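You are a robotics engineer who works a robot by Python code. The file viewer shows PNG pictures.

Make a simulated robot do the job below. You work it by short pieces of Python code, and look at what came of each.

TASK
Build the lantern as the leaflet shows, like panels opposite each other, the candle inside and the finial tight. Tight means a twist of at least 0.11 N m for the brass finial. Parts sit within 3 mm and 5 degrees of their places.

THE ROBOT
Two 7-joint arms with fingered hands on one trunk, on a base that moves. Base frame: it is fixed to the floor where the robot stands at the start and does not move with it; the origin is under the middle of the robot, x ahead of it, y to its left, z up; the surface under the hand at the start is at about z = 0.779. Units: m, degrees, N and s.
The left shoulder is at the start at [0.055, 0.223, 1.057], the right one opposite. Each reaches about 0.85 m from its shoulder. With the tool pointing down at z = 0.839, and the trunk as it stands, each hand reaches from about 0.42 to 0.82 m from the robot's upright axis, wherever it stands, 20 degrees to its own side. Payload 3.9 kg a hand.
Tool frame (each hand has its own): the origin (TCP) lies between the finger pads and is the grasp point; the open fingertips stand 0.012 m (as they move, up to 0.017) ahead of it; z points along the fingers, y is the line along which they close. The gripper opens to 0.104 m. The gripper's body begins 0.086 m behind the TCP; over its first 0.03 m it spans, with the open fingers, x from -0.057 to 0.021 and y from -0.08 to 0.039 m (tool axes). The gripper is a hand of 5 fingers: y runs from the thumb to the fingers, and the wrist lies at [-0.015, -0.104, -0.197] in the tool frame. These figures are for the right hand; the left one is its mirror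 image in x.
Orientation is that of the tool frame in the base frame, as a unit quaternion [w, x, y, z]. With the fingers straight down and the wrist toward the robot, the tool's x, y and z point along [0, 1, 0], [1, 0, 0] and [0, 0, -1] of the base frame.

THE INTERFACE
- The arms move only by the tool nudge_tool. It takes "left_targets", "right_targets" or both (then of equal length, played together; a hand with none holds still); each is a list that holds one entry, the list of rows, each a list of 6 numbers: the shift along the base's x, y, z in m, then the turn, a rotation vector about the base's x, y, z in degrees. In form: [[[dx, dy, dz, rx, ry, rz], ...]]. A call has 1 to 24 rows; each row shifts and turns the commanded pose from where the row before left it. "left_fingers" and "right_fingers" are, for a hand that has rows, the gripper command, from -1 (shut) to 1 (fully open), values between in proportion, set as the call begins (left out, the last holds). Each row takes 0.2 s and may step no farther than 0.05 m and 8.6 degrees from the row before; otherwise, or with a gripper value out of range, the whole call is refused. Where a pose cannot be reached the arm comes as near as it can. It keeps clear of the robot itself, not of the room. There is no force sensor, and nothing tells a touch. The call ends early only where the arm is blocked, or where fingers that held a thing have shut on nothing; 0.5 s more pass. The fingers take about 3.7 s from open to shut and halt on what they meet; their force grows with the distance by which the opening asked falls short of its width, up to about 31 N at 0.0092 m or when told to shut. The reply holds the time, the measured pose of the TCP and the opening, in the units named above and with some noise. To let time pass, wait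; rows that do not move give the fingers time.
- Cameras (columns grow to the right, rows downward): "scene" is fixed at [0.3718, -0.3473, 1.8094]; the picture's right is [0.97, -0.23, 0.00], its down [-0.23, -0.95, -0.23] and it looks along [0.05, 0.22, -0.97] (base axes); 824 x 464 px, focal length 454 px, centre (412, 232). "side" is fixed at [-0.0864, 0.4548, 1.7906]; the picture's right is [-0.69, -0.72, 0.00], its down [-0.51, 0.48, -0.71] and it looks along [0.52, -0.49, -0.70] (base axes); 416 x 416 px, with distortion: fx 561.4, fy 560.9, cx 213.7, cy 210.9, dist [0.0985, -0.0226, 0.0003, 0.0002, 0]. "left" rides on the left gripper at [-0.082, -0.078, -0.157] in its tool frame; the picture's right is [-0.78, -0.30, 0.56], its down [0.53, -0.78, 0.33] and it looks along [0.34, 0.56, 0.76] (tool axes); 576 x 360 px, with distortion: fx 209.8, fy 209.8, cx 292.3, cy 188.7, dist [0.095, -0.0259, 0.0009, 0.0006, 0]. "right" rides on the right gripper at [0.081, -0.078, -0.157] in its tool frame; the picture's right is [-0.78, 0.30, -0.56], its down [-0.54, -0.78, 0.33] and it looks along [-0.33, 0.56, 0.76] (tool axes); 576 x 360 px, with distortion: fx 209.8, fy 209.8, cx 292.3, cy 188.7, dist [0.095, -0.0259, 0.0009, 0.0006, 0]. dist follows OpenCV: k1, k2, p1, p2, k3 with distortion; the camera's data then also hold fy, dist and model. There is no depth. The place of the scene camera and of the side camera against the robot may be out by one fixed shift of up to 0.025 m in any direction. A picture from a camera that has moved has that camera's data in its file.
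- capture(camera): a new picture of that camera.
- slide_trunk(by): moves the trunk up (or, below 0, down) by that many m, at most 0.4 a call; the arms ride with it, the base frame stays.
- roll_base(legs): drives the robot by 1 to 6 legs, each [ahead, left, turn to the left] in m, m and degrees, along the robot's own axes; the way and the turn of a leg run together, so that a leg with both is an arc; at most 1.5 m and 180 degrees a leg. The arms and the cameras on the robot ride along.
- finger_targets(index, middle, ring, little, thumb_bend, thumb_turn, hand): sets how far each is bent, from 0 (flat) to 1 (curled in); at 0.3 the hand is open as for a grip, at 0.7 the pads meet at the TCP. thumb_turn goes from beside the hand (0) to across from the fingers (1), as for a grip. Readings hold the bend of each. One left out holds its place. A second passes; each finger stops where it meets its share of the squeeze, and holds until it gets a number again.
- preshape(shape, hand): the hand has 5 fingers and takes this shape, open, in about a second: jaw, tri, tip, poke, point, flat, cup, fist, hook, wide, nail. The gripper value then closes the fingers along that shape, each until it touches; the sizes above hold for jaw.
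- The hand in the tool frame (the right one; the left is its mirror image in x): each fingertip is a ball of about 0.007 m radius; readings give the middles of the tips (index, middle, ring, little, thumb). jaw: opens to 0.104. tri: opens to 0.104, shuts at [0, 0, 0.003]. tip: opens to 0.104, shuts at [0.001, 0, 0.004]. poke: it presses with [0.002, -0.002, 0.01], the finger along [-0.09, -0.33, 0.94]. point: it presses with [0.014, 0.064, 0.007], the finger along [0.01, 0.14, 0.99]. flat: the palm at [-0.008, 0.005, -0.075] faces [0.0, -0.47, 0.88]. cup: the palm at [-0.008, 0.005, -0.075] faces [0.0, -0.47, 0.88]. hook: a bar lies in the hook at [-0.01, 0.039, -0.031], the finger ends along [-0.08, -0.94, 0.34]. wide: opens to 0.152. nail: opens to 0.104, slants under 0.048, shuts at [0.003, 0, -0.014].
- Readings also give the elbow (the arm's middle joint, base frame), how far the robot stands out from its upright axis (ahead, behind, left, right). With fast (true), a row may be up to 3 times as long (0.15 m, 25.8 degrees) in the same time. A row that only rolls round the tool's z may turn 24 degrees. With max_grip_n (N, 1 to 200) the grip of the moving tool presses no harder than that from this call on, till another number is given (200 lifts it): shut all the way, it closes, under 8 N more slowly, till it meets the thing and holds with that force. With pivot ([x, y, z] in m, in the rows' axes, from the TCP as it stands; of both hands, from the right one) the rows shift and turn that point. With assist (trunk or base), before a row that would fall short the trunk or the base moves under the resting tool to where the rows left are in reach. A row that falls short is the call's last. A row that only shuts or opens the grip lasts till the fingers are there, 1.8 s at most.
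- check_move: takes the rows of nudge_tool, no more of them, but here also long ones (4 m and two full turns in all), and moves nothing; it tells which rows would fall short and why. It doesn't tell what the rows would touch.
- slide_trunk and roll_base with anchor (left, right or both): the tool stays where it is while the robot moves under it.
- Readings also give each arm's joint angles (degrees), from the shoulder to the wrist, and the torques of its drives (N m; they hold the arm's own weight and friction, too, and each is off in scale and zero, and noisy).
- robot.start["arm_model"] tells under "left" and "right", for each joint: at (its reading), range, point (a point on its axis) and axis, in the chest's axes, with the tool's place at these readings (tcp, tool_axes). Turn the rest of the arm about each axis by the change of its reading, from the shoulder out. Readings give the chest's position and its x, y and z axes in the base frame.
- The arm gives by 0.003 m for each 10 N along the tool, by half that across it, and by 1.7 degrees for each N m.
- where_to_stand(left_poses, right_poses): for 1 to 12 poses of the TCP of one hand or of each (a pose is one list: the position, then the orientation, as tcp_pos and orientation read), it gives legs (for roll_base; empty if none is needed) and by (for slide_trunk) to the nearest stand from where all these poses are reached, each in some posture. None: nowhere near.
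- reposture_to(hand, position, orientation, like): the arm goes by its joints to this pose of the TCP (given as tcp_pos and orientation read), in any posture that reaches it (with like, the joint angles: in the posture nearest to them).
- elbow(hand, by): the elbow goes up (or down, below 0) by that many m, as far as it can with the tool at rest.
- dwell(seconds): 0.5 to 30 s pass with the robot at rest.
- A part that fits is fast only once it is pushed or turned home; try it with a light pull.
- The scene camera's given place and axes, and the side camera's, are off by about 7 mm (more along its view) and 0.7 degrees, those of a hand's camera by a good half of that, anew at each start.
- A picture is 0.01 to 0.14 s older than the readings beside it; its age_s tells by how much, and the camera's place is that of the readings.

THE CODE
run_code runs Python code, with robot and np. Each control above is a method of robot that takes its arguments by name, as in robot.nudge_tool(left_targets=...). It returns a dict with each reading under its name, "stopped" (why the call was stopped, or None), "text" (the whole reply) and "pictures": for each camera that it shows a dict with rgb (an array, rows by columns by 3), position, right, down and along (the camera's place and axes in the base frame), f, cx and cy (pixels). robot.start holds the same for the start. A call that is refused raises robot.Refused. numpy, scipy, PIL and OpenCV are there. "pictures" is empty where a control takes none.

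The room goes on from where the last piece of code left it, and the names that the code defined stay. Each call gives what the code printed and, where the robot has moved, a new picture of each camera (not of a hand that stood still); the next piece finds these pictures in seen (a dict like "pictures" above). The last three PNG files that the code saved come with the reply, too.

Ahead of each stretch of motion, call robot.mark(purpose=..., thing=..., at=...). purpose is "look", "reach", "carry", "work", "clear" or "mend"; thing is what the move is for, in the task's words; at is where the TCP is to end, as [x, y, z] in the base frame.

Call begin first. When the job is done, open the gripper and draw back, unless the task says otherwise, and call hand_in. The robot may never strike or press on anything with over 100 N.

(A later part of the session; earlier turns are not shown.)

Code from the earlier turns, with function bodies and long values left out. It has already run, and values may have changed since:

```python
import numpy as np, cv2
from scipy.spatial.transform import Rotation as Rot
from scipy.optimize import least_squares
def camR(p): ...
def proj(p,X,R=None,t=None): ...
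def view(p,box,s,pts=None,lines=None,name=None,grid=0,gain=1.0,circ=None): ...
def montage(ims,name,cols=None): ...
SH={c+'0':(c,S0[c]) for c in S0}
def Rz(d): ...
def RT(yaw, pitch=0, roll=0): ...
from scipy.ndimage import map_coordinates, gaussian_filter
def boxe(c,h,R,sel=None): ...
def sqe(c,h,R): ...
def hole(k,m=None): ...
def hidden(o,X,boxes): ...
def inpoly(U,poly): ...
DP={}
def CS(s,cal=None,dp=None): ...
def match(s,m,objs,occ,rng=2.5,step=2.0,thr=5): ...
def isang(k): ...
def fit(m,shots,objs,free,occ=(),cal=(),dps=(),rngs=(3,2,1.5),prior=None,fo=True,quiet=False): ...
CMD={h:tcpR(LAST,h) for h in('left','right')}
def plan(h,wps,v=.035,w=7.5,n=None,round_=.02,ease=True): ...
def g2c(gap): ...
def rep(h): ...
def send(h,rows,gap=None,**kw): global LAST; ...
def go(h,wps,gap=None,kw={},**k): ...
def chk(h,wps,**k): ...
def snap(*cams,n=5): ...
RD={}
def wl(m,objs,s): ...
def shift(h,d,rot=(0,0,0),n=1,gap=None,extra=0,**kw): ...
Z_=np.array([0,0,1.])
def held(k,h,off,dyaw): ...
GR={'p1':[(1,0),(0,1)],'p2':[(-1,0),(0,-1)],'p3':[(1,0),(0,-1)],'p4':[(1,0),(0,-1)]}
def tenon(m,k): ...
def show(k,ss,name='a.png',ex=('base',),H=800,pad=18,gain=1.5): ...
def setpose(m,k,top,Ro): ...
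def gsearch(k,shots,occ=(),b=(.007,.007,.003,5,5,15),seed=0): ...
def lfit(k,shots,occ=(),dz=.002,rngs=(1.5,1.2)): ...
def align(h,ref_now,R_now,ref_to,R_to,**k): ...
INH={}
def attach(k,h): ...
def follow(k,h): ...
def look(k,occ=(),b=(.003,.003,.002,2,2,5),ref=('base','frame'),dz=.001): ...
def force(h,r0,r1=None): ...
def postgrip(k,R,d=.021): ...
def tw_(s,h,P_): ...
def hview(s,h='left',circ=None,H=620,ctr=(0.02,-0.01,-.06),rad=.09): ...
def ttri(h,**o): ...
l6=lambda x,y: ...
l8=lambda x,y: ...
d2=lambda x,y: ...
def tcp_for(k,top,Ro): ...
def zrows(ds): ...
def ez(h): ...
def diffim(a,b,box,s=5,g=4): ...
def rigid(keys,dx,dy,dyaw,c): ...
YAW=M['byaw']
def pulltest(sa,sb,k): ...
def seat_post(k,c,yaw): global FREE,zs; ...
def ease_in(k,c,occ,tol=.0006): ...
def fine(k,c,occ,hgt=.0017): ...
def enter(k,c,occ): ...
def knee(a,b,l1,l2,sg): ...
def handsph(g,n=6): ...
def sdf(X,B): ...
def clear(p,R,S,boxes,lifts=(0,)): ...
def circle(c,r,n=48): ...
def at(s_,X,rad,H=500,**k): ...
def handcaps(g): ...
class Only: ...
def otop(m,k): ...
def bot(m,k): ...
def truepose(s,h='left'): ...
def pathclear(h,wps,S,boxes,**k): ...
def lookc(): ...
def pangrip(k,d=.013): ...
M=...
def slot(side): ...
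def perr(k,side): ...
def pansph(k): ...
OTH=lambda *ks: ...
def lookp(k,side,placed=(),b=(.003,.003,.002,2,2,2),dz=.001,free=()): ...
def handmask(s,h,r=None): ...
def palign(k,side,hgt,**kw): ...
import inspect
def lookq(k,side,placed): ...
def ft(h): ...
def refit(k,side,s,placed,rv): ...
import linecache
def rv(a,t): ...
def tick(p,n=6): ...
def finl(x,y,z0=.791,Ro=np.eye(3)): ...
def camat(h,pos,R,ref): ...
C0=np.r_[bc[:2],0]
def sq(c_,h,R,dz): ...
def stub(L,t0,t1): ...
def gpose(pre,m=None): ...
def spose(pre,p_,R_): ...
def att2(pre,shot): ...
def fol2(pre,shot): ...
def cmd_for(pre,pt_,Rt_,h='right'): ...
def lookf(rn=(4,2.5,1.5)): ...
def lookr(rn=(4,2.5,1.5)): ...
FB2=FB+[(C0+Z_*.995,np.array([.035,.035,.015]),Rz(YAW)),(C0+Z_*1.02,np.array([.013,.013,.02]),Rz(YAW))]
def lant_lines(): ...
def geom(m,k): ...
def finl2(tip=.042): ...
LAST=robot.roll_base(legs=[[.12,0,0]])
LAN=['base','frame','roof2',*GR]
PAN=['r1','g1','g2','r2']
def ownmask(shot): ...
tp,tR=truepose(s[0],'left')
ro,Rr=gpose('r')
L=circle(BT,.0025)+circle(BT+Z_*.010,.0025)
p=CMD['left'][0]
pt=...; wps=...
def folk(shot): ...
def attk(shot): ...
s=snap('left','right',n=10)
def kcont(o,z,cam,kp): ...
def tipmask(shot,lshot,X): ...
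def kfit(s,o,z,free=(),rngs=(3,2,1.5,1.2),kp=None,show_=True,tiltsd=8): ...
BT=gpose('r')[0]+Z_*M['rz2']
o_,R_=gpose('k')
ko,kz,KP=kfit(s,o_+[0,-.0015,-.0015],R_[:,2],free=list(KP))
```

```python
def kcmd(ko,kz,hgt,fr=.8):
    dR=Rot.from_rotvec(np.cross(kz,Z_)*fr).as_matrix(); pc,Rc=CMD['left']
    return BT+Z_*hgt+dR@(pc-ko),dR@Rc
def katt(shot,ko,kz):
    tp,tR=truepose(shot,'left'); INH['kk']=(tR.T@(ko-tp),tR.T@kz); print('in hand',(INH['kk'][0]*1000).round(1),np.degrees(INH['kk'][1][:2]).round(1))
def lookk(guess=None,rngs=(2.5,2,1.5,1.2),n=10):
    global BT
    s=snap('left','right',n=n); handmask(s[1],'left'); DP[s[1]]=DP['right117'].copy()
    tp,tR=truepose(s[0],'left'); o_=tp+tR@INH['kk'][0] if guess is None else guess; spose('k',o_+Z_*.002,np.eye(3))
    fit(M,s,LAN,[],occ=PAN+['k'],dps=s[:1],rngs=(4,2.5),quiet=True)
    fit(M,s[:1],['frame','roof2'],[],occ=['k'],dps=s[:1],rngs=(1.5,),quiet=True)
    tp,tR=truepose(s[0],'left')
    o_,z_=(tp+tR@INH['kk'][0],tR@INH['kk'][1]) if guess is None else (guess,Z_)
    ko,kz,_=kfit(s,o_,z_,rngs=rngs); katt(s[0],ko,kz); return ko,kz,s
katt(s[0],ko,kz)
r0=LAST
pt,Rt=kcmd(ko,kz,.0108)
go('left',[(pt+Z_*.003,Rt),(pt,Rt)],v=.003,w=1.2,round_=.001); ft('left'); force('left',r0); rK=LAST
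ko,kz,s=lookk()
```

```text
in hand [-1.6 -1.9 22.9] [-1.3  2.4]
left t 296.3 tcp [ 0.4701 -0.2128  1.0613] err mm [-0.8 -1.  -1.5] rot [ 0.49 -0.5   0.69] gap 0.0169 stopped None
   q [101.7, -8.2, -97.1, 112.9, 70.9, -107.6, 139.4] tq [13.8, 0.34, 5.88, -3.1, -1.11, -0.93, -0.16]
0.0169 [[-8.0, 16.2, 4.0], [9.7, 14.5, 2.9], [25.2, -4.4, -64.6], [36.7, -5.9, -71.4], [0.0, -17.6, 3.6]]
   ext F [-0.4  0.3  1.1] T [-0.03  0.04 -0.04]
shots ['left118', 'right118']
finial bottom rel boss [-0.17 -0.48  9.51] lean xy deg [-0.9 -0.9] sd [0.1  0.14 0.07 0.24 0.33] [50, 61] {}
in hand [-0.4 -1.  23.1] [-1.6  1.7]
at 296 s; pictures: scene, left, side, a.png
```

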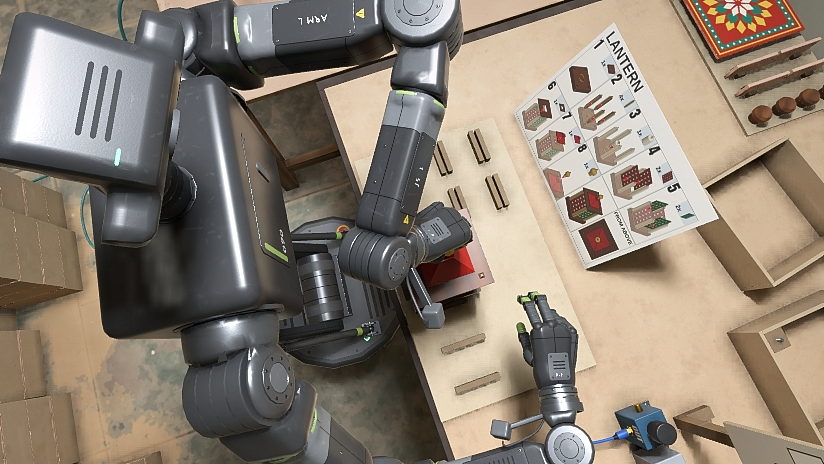

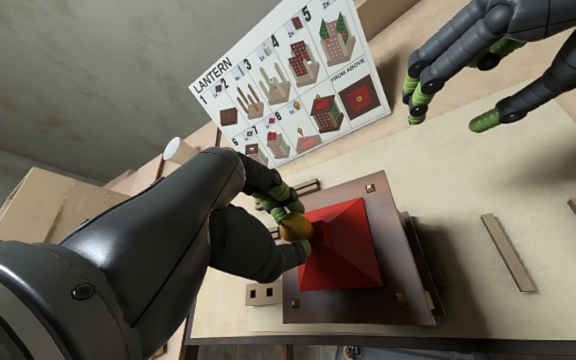

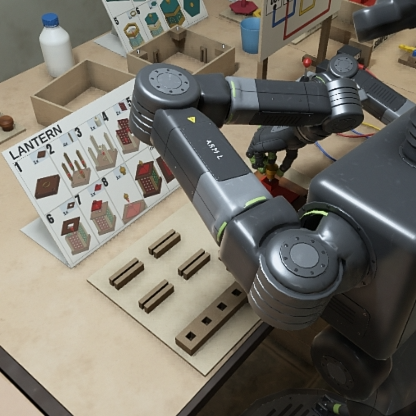

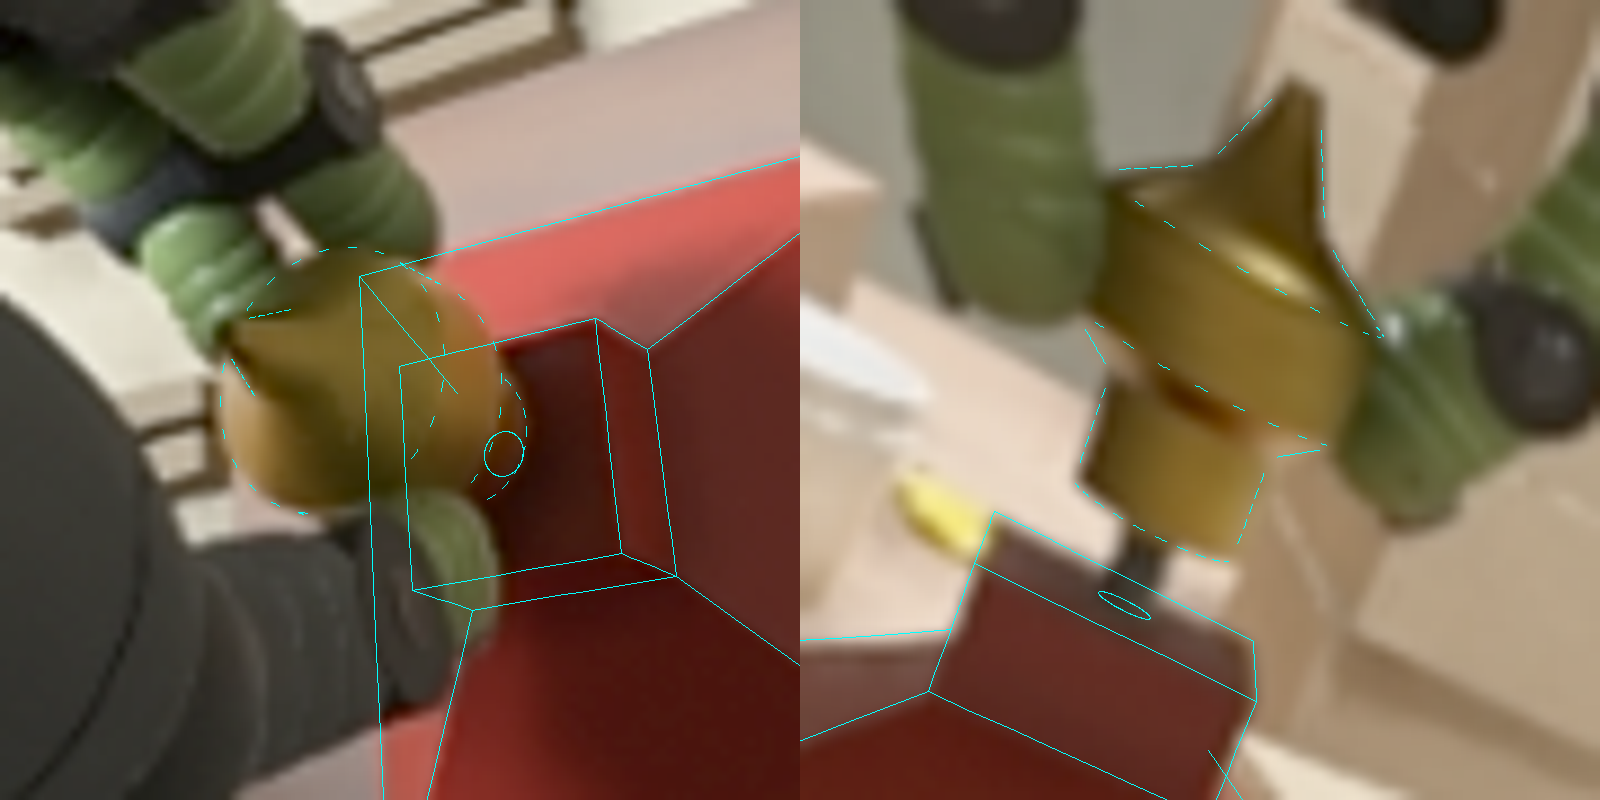

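```python
send('left',[[.0001,.0003,-.001,0,0,0]]+zrows([-.001,-.001])); ft('left'); force('left',rK)
ko,kz,s=lookk()
```

```text
left t 297.2 tcp [ 0.4702 -0.2123  1.0585] err mm [-0.8 -0.8 -1.3] rot [ 0.49 -0.5   0.69] gap 0.0169 stopped None
   q [101.5, -8.2, -97.4, 112.8, 70.6, -107.4, 139.5] tq [13.98, 0.43, 5.57, -3.12, -1.11, -0.97, -0.14]
0.0169 [[-8.0, 16.2, 4.0], [9.7, 14.5, 2.9], [25.2, -4.4, -64.6], [36.7, -5.9, -71.4], [0.0, -17.6, 3.6]]
   ext F [-0.3 -0.3  0.6] T [ 0.03  0.04 -0.  ]
shots ['left119', 'right119']
finial bottom rel boss [ 0.42 -0.66  7.2 ] lean xy deg [-1.2 -0.7] sd [0.11 0.14 0.08 0.24 0.32] [49, 59] {}
in hand [-0.5 -0.5 22. ] [-1.4  1.4]
at 297 s; pictures: scene, side, a.png
```

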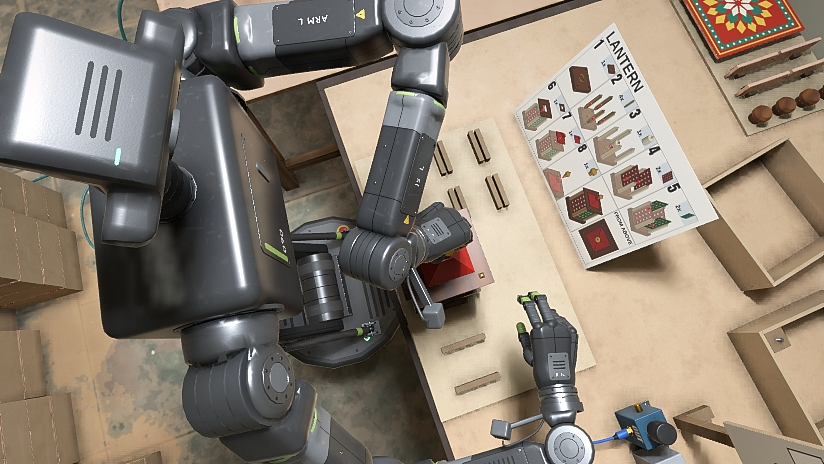

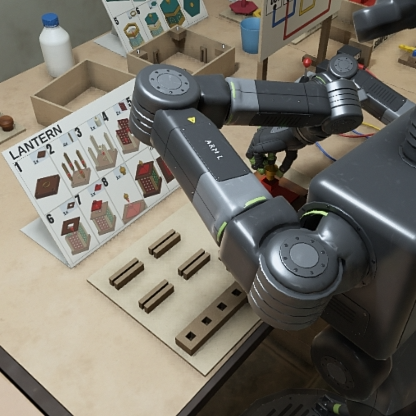

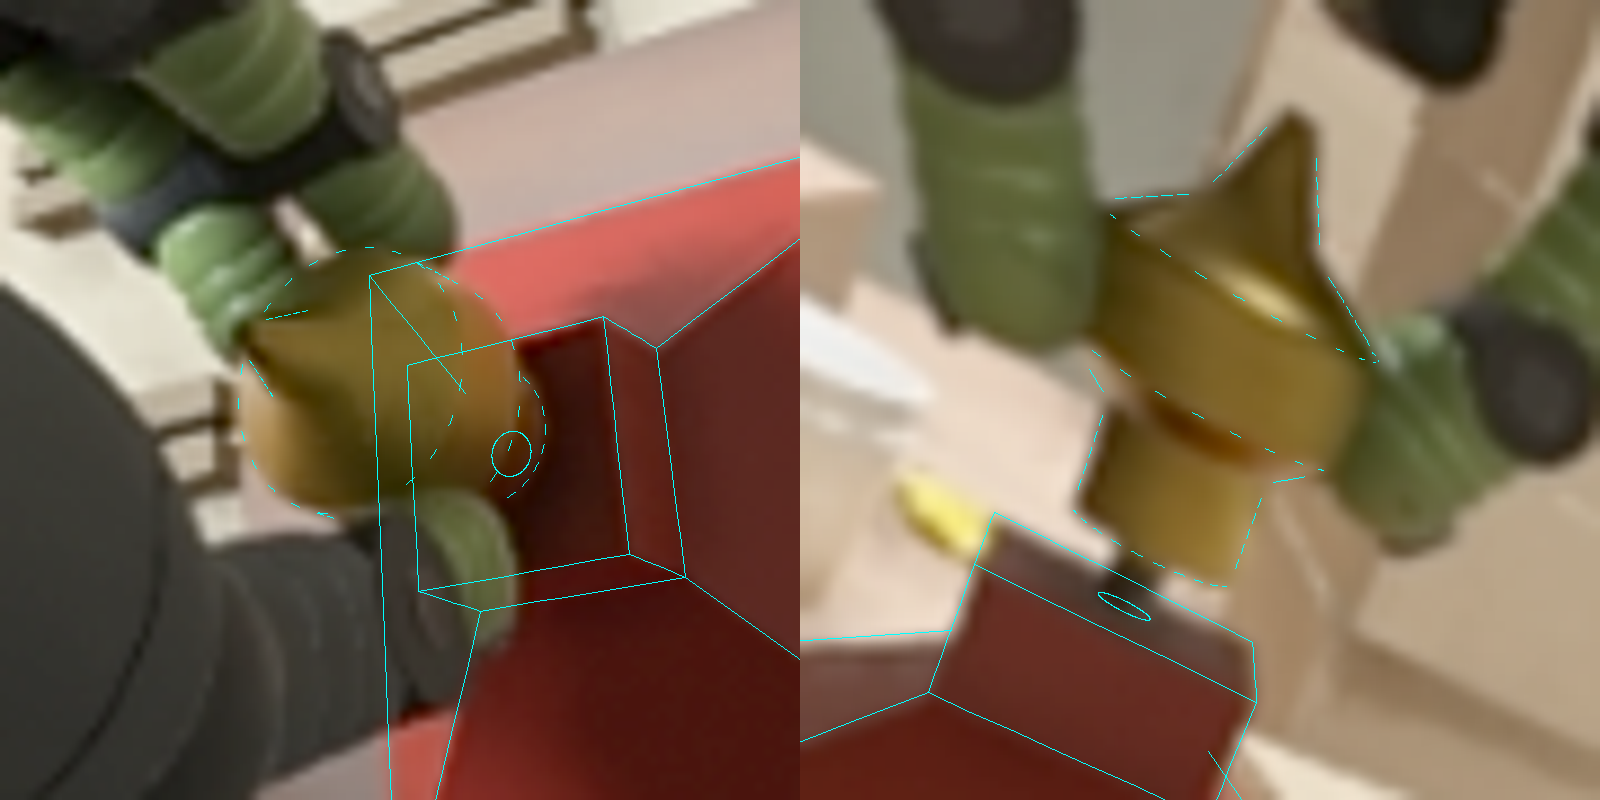

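```python
send('left',[[0,.0004,-.001,0,.3,0]]+zrows([-.001,-.001])); ft('left'); force('left',rK)
ko,kz,s=lookk()
```

```text
left t 298.0 tcp [ 0.4707 -0.2107  1.0555] err mm [-0.3  0.4 -1.3] rot [ 0.55 -0.13  0.59] gap 0.0168 stopped None
   q [101.2, -7.9, -97.5, 112.7, 70.7, -107.1, 139.1] tq [14.36, 0.22, 6.11, -2.89, -1.03, -1.05, -0.17]
0.0168 [[-7.7, 16.4, 5.0], [9.7, 14.5, 2.9], [25.2, -4.4, -64.6], [36.7, -5.9, -71.4], [0.0, -17.6, 3.6]]
   ext F [ 0.9 -0.5 -1.3] T [ 0.    0.03 -0.  ]
shots ['left120', 'right120']
finial bottom rel boss [ 0.22 -0.04  5.21] lean xy deg [-0.6 -0.3] sd [0.12 0.14 0.08 0.26 0.36] [47, 65] {}
in hand [-1.8 -2.6 21.7] [-0.9  1.7]
at 298 s; pictures: scene, side, a.png
```

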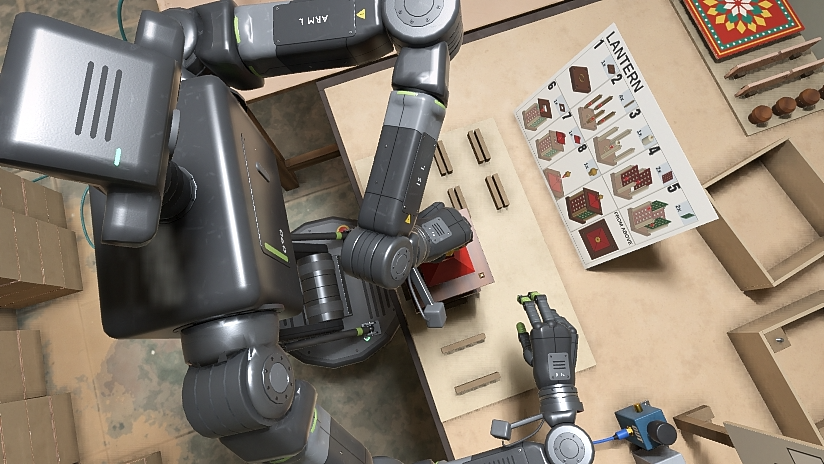

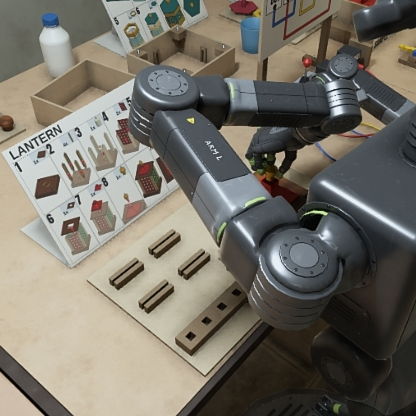

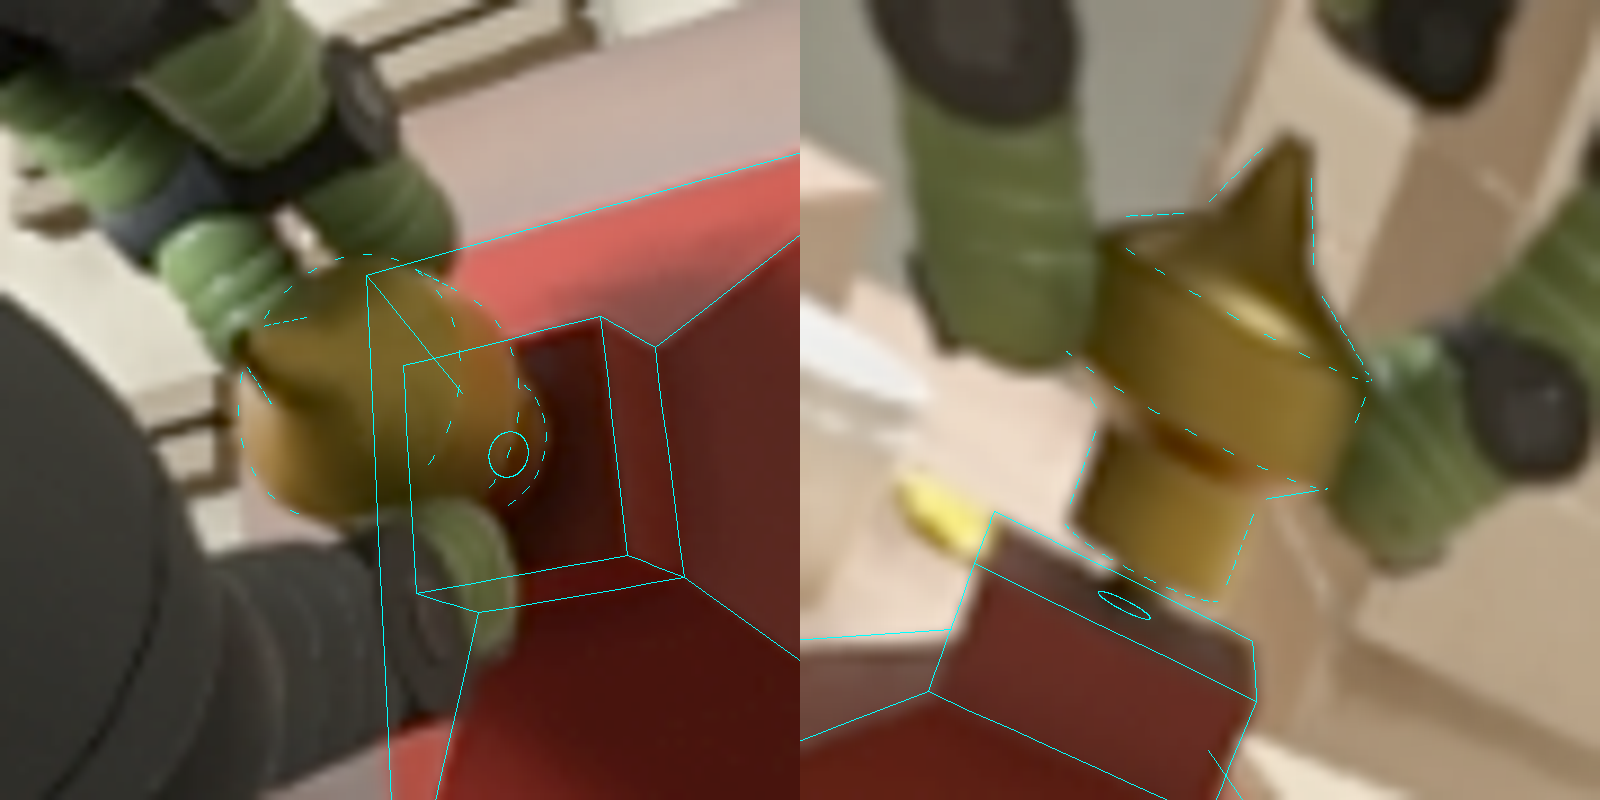

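```python
def sid(a): return int(''.join(ch for ch in a if ch.isdigit()))
Ps=[];Qs=[]
for a in SH:
    if a.startswith('left') and sid(a)>=20 and sid(a) in RD:
        tp_,tR_=truepose(a,'left'); cm=CS(a); Rc=camR(cm); Ps.append(Rc.T@(tp_-cm['position'])); Qs.append(Rc.T@tR_)
Ps=np.array(Ps); CT=(Ps.mean(0),Rot.from_matrix(Qs).mean().as_matrix()); print(len(Ps),CT[0],Ps.std(0))
_truepose=truepose
def truepose(a,h='left'):
    if h!='left' or not a.startswith('left'): return _truepose(a,h)
    cm=CS(a); Rc=camR(cm); return cm['position']+Rc@CT[0],Rc@CT[1]
katt(s[0],ko,kz)
send('left',zrows([-.001,-.001,-.001])); ft('left'); force('left',rK)
ko,kz,s=lookk()
```

```text
87 [0.001  0.0347 0.1879] [0.0008 0.0011 0.0008]
in hand [-1.  -1.3 22.5] [-1.   1.8]
left t 299.0 tcp [ 0.4706 -0.2111  1.055 ] err mm [-0.4  0.   1.2] rot [ 0.55 -0.13  0.59] gap 0.017 stopped None
   q [101.1, -8.1, -97.6, 112.5, 70.6, -107.1, 139.1] tq [12.95, 0.59, 4.75, -2.83, -0.76, -0.61, -0.21]
0.017 [[-7.7, 16.4, 5.0], [9.7, 14.5, 2.9], [25.2, -4.4, -64.6], [36.7, -5.9, -71.4], [0.6, -17.7, 2.7]]
   ext F [-0.4 -0.7  3.9] T [ 0.13 -0.1   0.07]
shots ['left121', 'right121']
finial bottom rel boss [ 0.23 -0.23  4.21] lean xy deg [-0.1  0.2] sd [0.1  0.14 0.08 0.23 0.32] [47, 61] {}
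in hand [-1.1 -1.3 22. ] [-0.7  2.5]
at 299 s; pictures: scene, side, a.png
```

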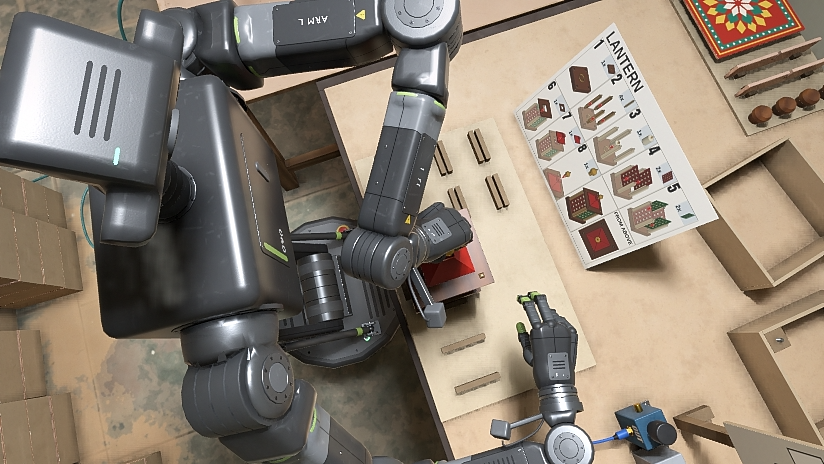

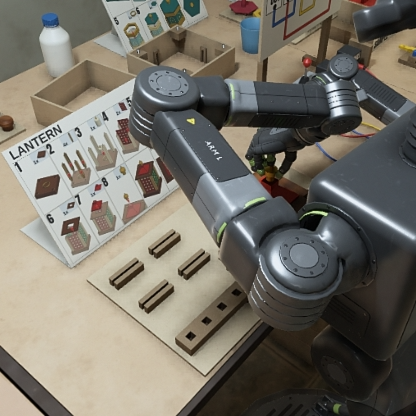

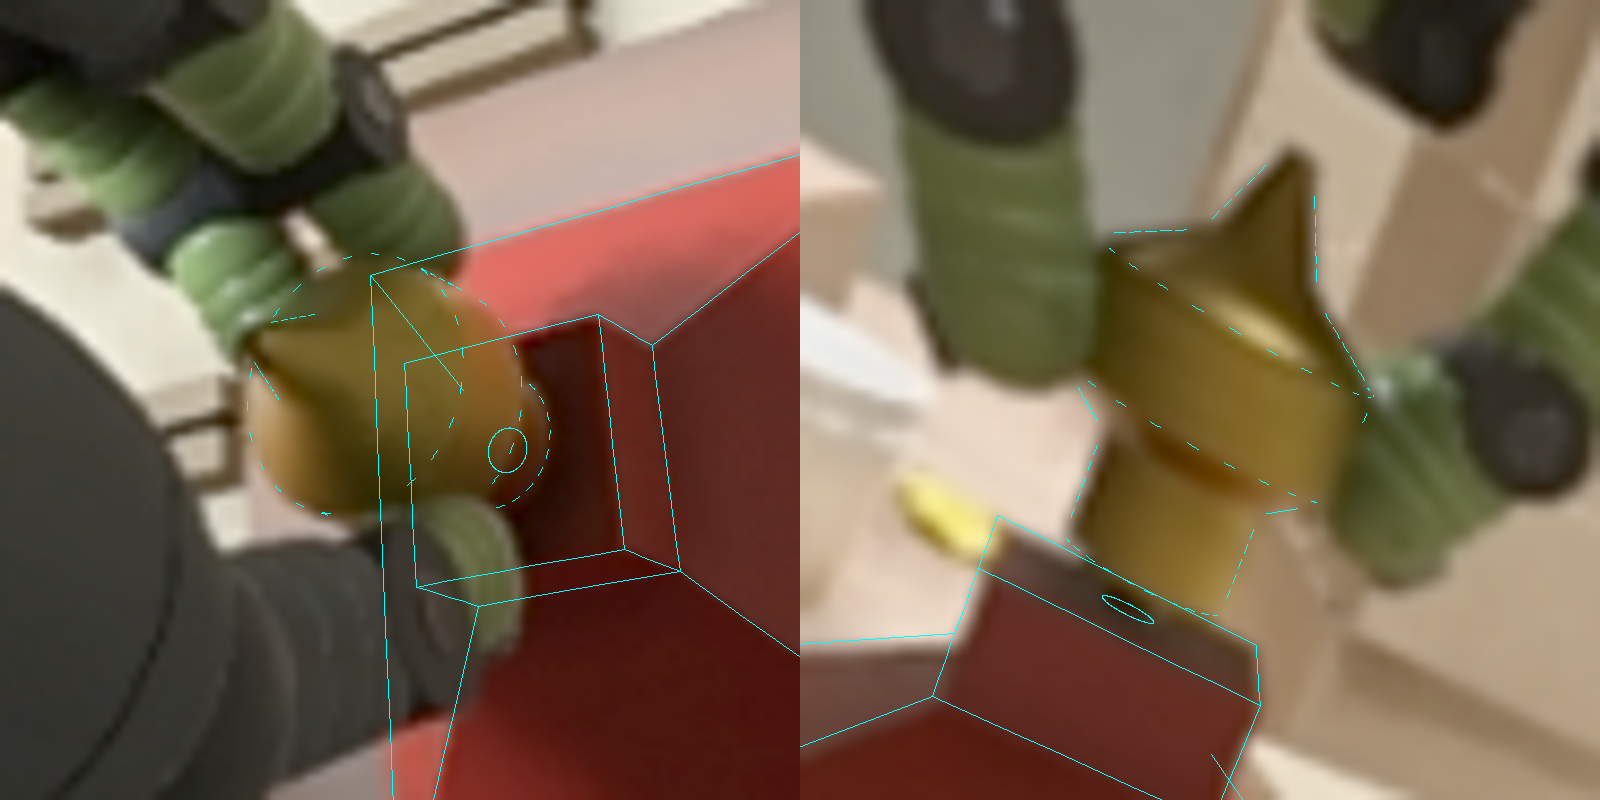

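```python
AXS=np.array([.4707,-.2122,0])
def turnrows(deg,dz=0,step=8.4,ease=True):
    n=int(np.ceil(abs(deg)/step+(1 if ease else 0))); wt=np.ones(n)
    if ease and n>2: wt[0]=wt[-1]=.5
    p=CMD['left'][0].copy(); rows=[]
    for w_ in wt/wt.sum():
        q_=AXS+Rz(deg*w_)@(p-AXS)+Z_*dz*w_; rows.append([float(a) for a in np.r_[q_-p,0,0,deg*w_]]); p=q_
    return rows
def yawL(): R=CMD['left'][1]; return np.degrees(np.arctan2(R[1,1],R[0,1]))
robot.mark(purpose='work',thing='finial',at=[float(a) for a in CMD['left'][0]-Z_*.001])
send('left',turnrows(-115,-.0004)); ft('left'); print(yawL())
ko,kz,s=lookk()
montage([view(CS(a),(0,60,280,340),3,gain=1.3) for a in('right121',s[1])],'b.png')
```

```text
left t 302.5 tcp [ 0.4729 -0.2132  1.0554] err mm [ 1.4 -0.3  2. ] rot [-0.4  -0.14  0.84] gap 0.0179 stopped None
   q [95.4, 20.6, -97.1, 111.9, 96.8, -44.2, -5.0] tq [13.96, -0.9, 5.9, -2.02, -0.29, -0.03, -0.24]
0.0179 [[-9.1, 16.2, 4.2], [7.9, 15.3, 3.2], [25.2, -4.4, -64.6], [36.7, -5.9, -71.4], [0.6, -17.7, 2.7]]
-94.93874124862455
shots ['left122', 'right122']
finial bottom rel boss [-0.44 -0.06  3.78] lean xy deg [-0.  -1.8] sd [0.12 0.19 0.12 0.34 0.46] [51, 20] {}
in hand [-1.3 -2.1 21.9] [-0.9  4. ]
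at 303 s; pictures: scene, left, side, a.png, b.png
```

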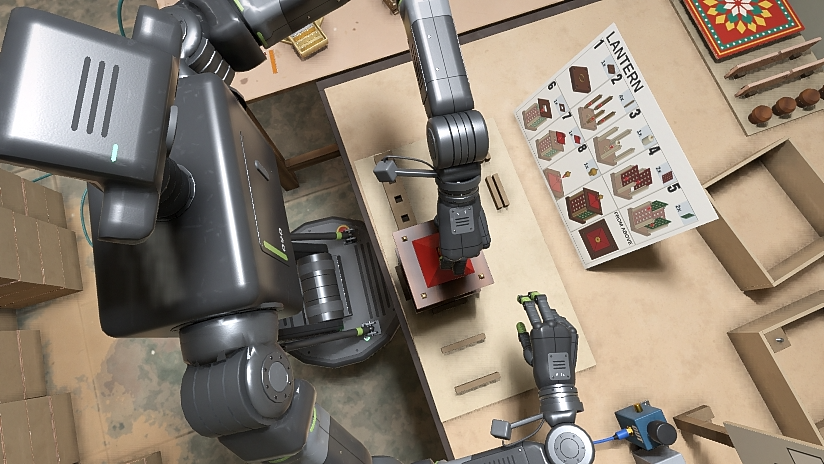

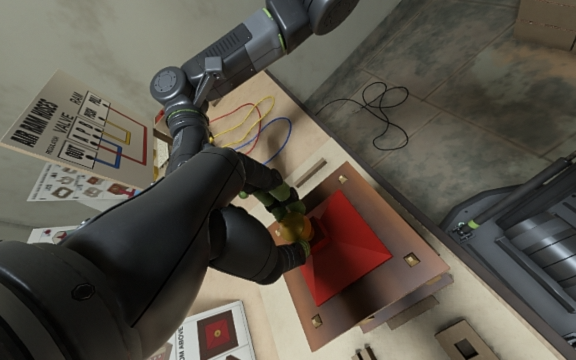

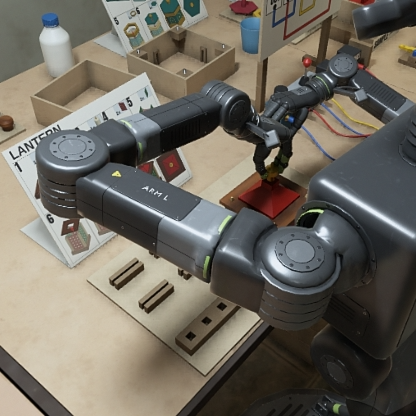

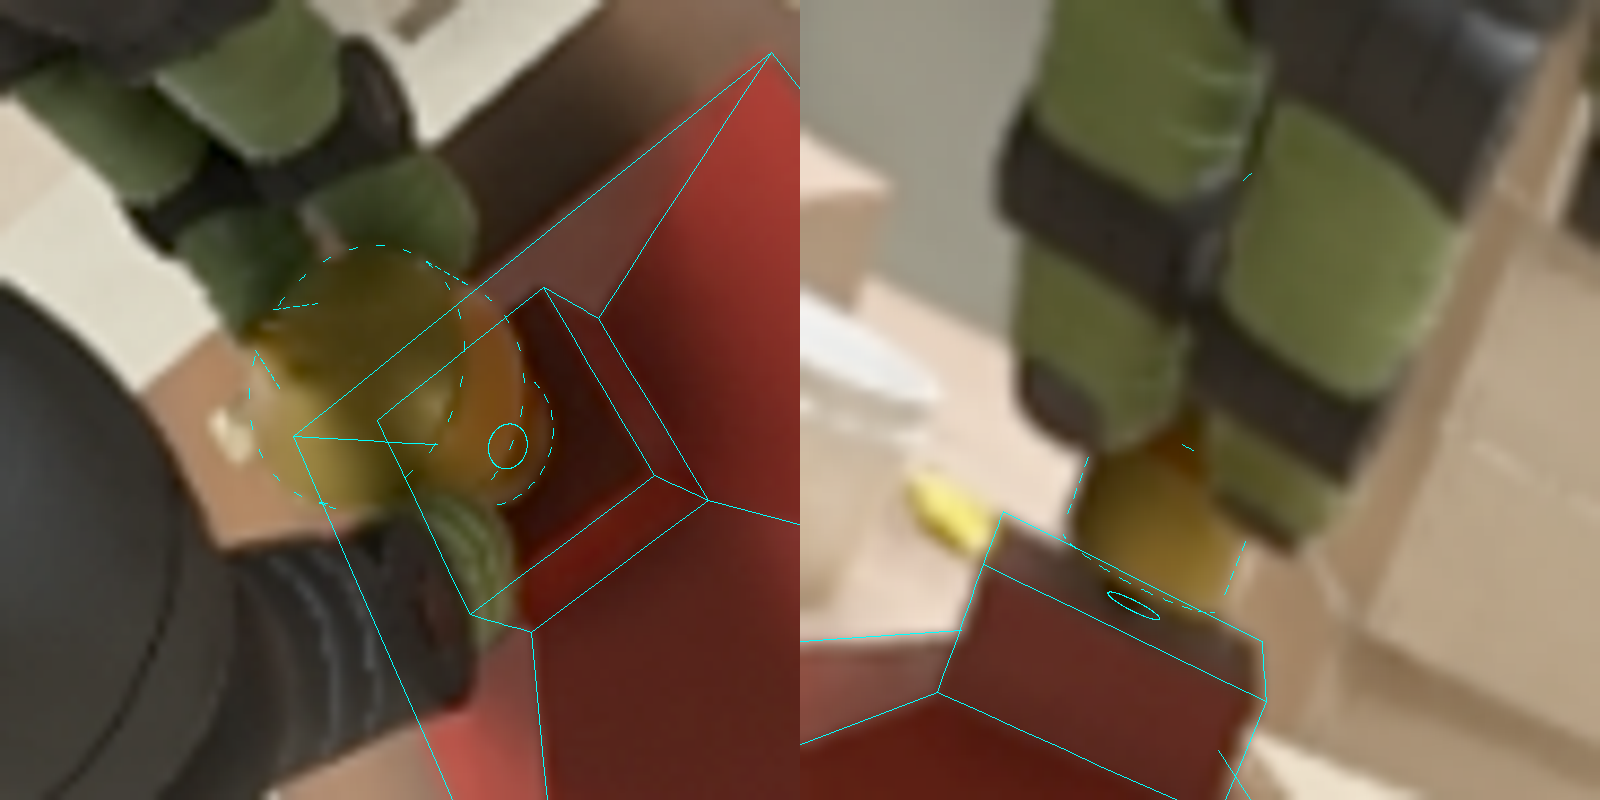

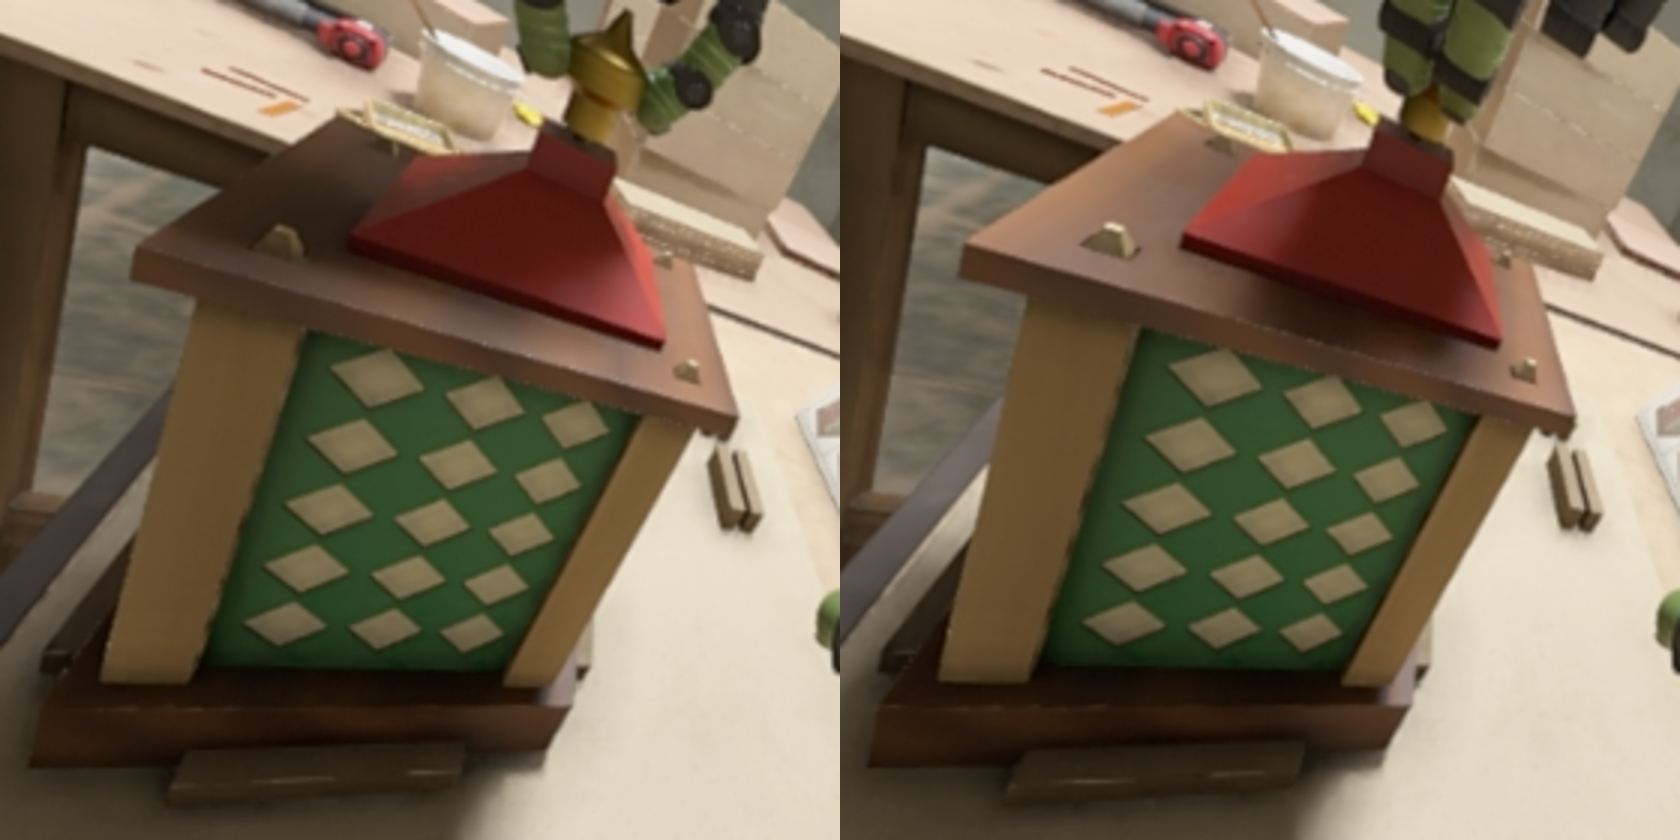

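```python
CR=CS('right117')
def fixright(a):
    c_,p_=SH[a]; q_=SH['right117'][1]
    for k_ in('position','right','down','along'): p_[k_]=q_[k_]
    DP[a]=DP['right117'].copy()
def lookk(n=8,rngs=(2.5,2,1.5,1.2),held=True,h0=None):
    global BT
    s=snap('left','right',n=n); fixright(s[1]); handmask(s[1],'left')
    spose('k',BT+Z_*.004,np.eye(3))
    fit(M,s[:1],LAN,[],occ=PAN+['k'],dps=s[:1],rngs=(4,2.5),quiet=True)
    M.update(fit(M,s,['base','frame','roof2'],['fx','fy','fyaw','rx','ry','ryaw','bx','by','byaw'],occ=PAN+['k',*GR],dps=s[:1],rngs=(3,2,1.5),quiet=True))
    print('base',((np.array([M['bx'],M['by']])-C0[:2])*1000).round(1),round(M['byaw']-YAW,2),' frame',((gpose('f')[0]-C0)[:2]*1000).round(1),round(M['fyaw']-YAW,2),' roof',((gpose('r')[0]-C0)[:2]*1000).round(1),round(M['ryaw']-YAW,2))
    BT=gpose('r')[0]+Z_*M['rz2']; tp,tR=truepose(s[0],'left')
    o_=np.r_[BT[:2],(tp+tR@INH['kk'][0])[2] if h0 is None else BT[2]+h0]
    ko,kz,_=kfit(s,o_,Z_,rngs=rngs,tiltsd=2); katt(s[0],ko,kz); print('true tcp - cmd',((tp-CMD['left'][0])*1000).round(1),'tcp above boss',round((tp-BT)[2]*1000,2)); return ko,kz,s
send('left',turnrows(-115,-.0003)); ft('left'); print(yawL(),LAST["left joints allow a turn about the tool's z of"])
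ko,kz,s=lookk()
montage([view(CS(a),(0,60,280,340),3,gain=1.3) for a in('right121',s[1])],'b.png')
```

```text
left t 305.9 tcp [ 0.4693 -0.2135  1.0556] err mm [-0.4 -0.8  2.5] rot [0.08 0.84 0.9 ] gap 0.0156 stopped None
   q [91.0, -12.3, -92.4, 67.6, 123.3, -112.5, -123.1] tq [14.58, -0.77, 4.62, -1.69, -0.15, -0.72, -0.22]
0.0156 [[-9.8, 15.9, 4.8], [9.3, 15.5, 4.2], [25.2, -4.4, -64.6], [36.7, -5.9, -71.4], [-0.9, -19.9, 3.1]]
150.06125875137548 [50.0, -270.0]
shots ['left123', 'right123']
base [0.4 0.6] -0.34  frame [-0.4  1.6] -0.74  roof [0.3 2.3] -0.93
finial bottom rel boss [-0.35  0.32  3.34] lean xy deg [ 0.6 -0. ] sd [0.1  0.23 0.09 0.24 0.46] [47, 59] {}
in hand [-1.4 -1.  22.9] [-1.5  2.1]
true tcp - cmd [-0.2  0.3  2.1] tcp above boss 26.28
at 306 s; pictures: scene, left, side, a.png, b.png
```

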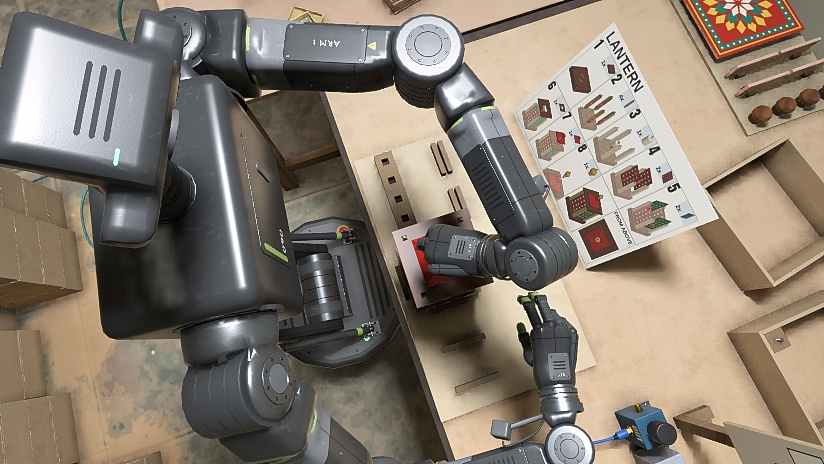

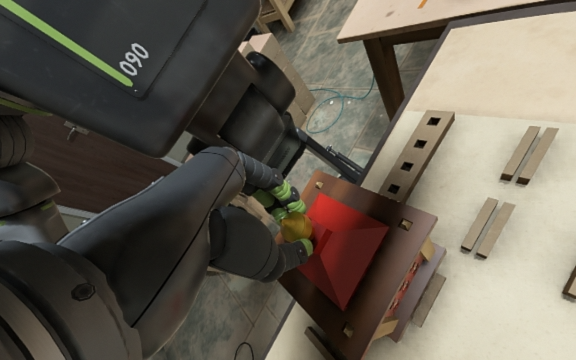

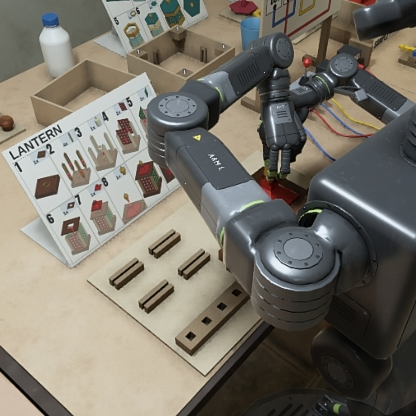

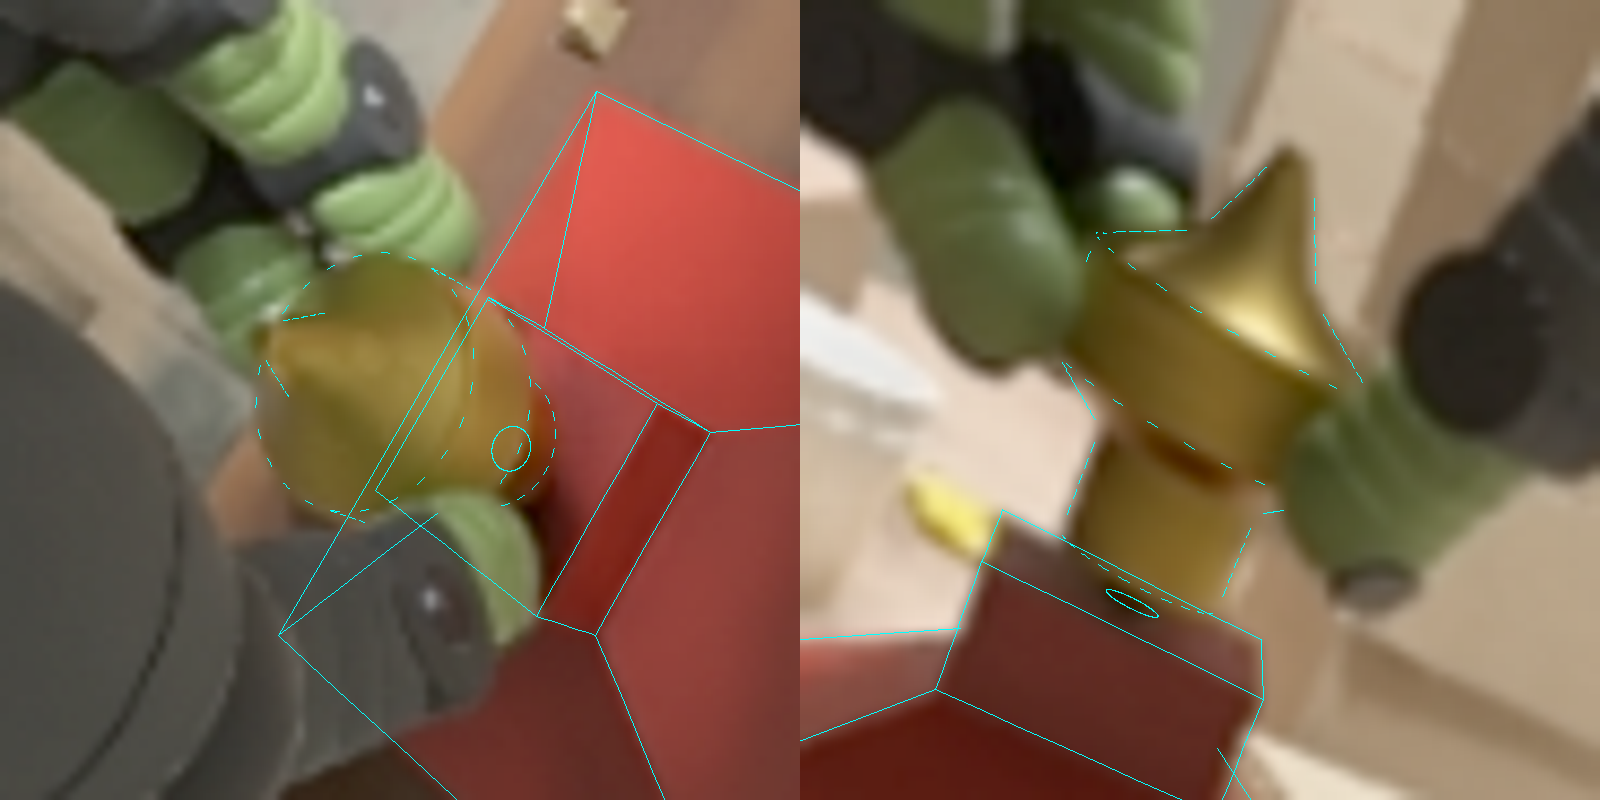

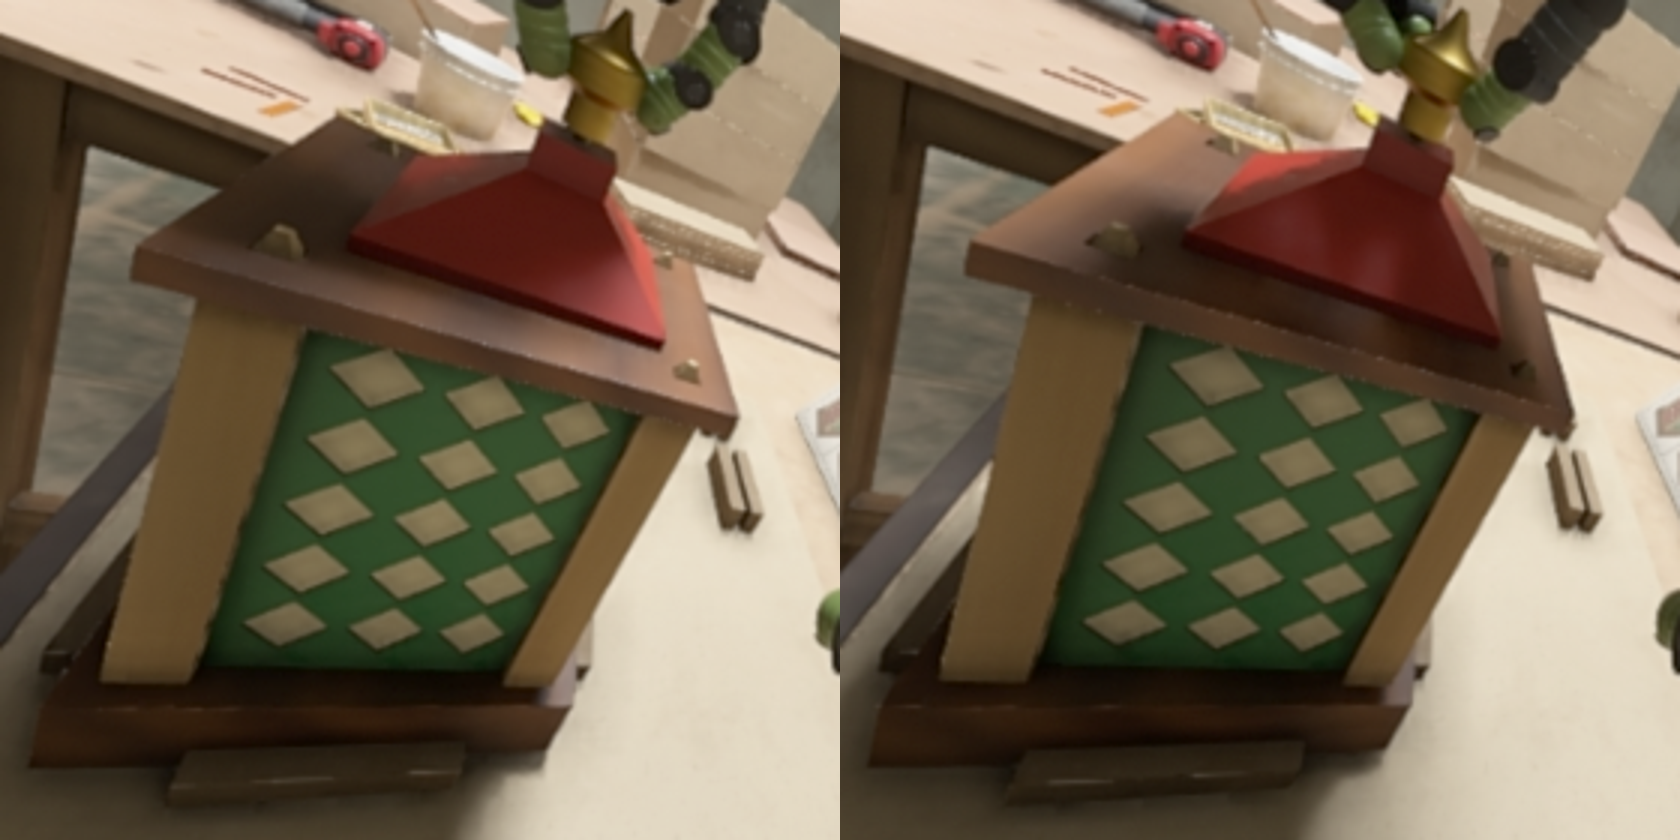

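```python
for a in('right119','right120','right121','right122'): fixright(a)
def kh(a,lsh,h0=.004):
    # height of the finial over the boss from the fixed right camera alone (boss refitted in the same picture)
    global BT
    m_=dict(M); m_=fit(m_,[a],['roof2'],['rx','rz','ryaw'],occ=['k'],rngs=(2,1.5,1.2),quiet=True); b0=BT; BT=gpose('r',m_)[0]+Z_*m_['rz2']
    return m_,b0
for i in(120,121,122,123):
    s_=[f'left{i}',f'right{i}']
    m_=fit(M,s_,['base','frame','roof2'],['fx','fy','fyaw','rx','ry','ryaw'],occ=PAN+['k',*GR],dps=s_[:1],rngs=(3,2,1.5),quiet=True); BT=gpose('r',m_)[0]+Z_*m_['rz2']
    print(i,BT,m_['ryaw'],m_['fyaw']); kfit(s_,BT+Z_*.004,Z_,rngs=(2,1.5,1.2),tiltsd=2,show_=False)
montage([view(CS(a),(170,58,220,128),12,gain=1.6,grid=10) for a in('right121','right122','right123')],'a.png')
```

```text
120 [ 0.4713 -0.2118  1.0288] 4.467455224924439 4.990382011060043
finial bottom rel boss [ 0.01 -0.17  5.28] lean xy deg [-0.4 -0.1] sd [0.11 0.14 0.08 0.23 0.35] [49, 61] {}
121 [ 0.4719 -0.2121  1.0288] 4.678637533848492 4.909241395349121
finial bottom rel boss [-0.09 -0.37  4.21] lean xy deg [-0.1  0. ] sd [0.1  0.14 0.08 0.22 0.32] [48, 62] {}
122 [ 0.4705 -0.213   1.0288] 4.568274406289673 4.683320080283964
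finial bottom rel boss [-0.12  0.67  3.67] lean xy deg [-1.1 -1.7] sd [0.1  0.2  0.11 0.28 0.44] [50, 18] {}
123 [ 0.4707 -0.211   1.0288] 4.050253312919143 4.240624789138689
finial bottom rel boss [-0.32  0.18  3.36] lean xy deg [ 0.7 -0.1] sd [0.1  0.22 0.08 0.25 0.44] [48, 59] {}
at 306 s; pictures: a.png
```

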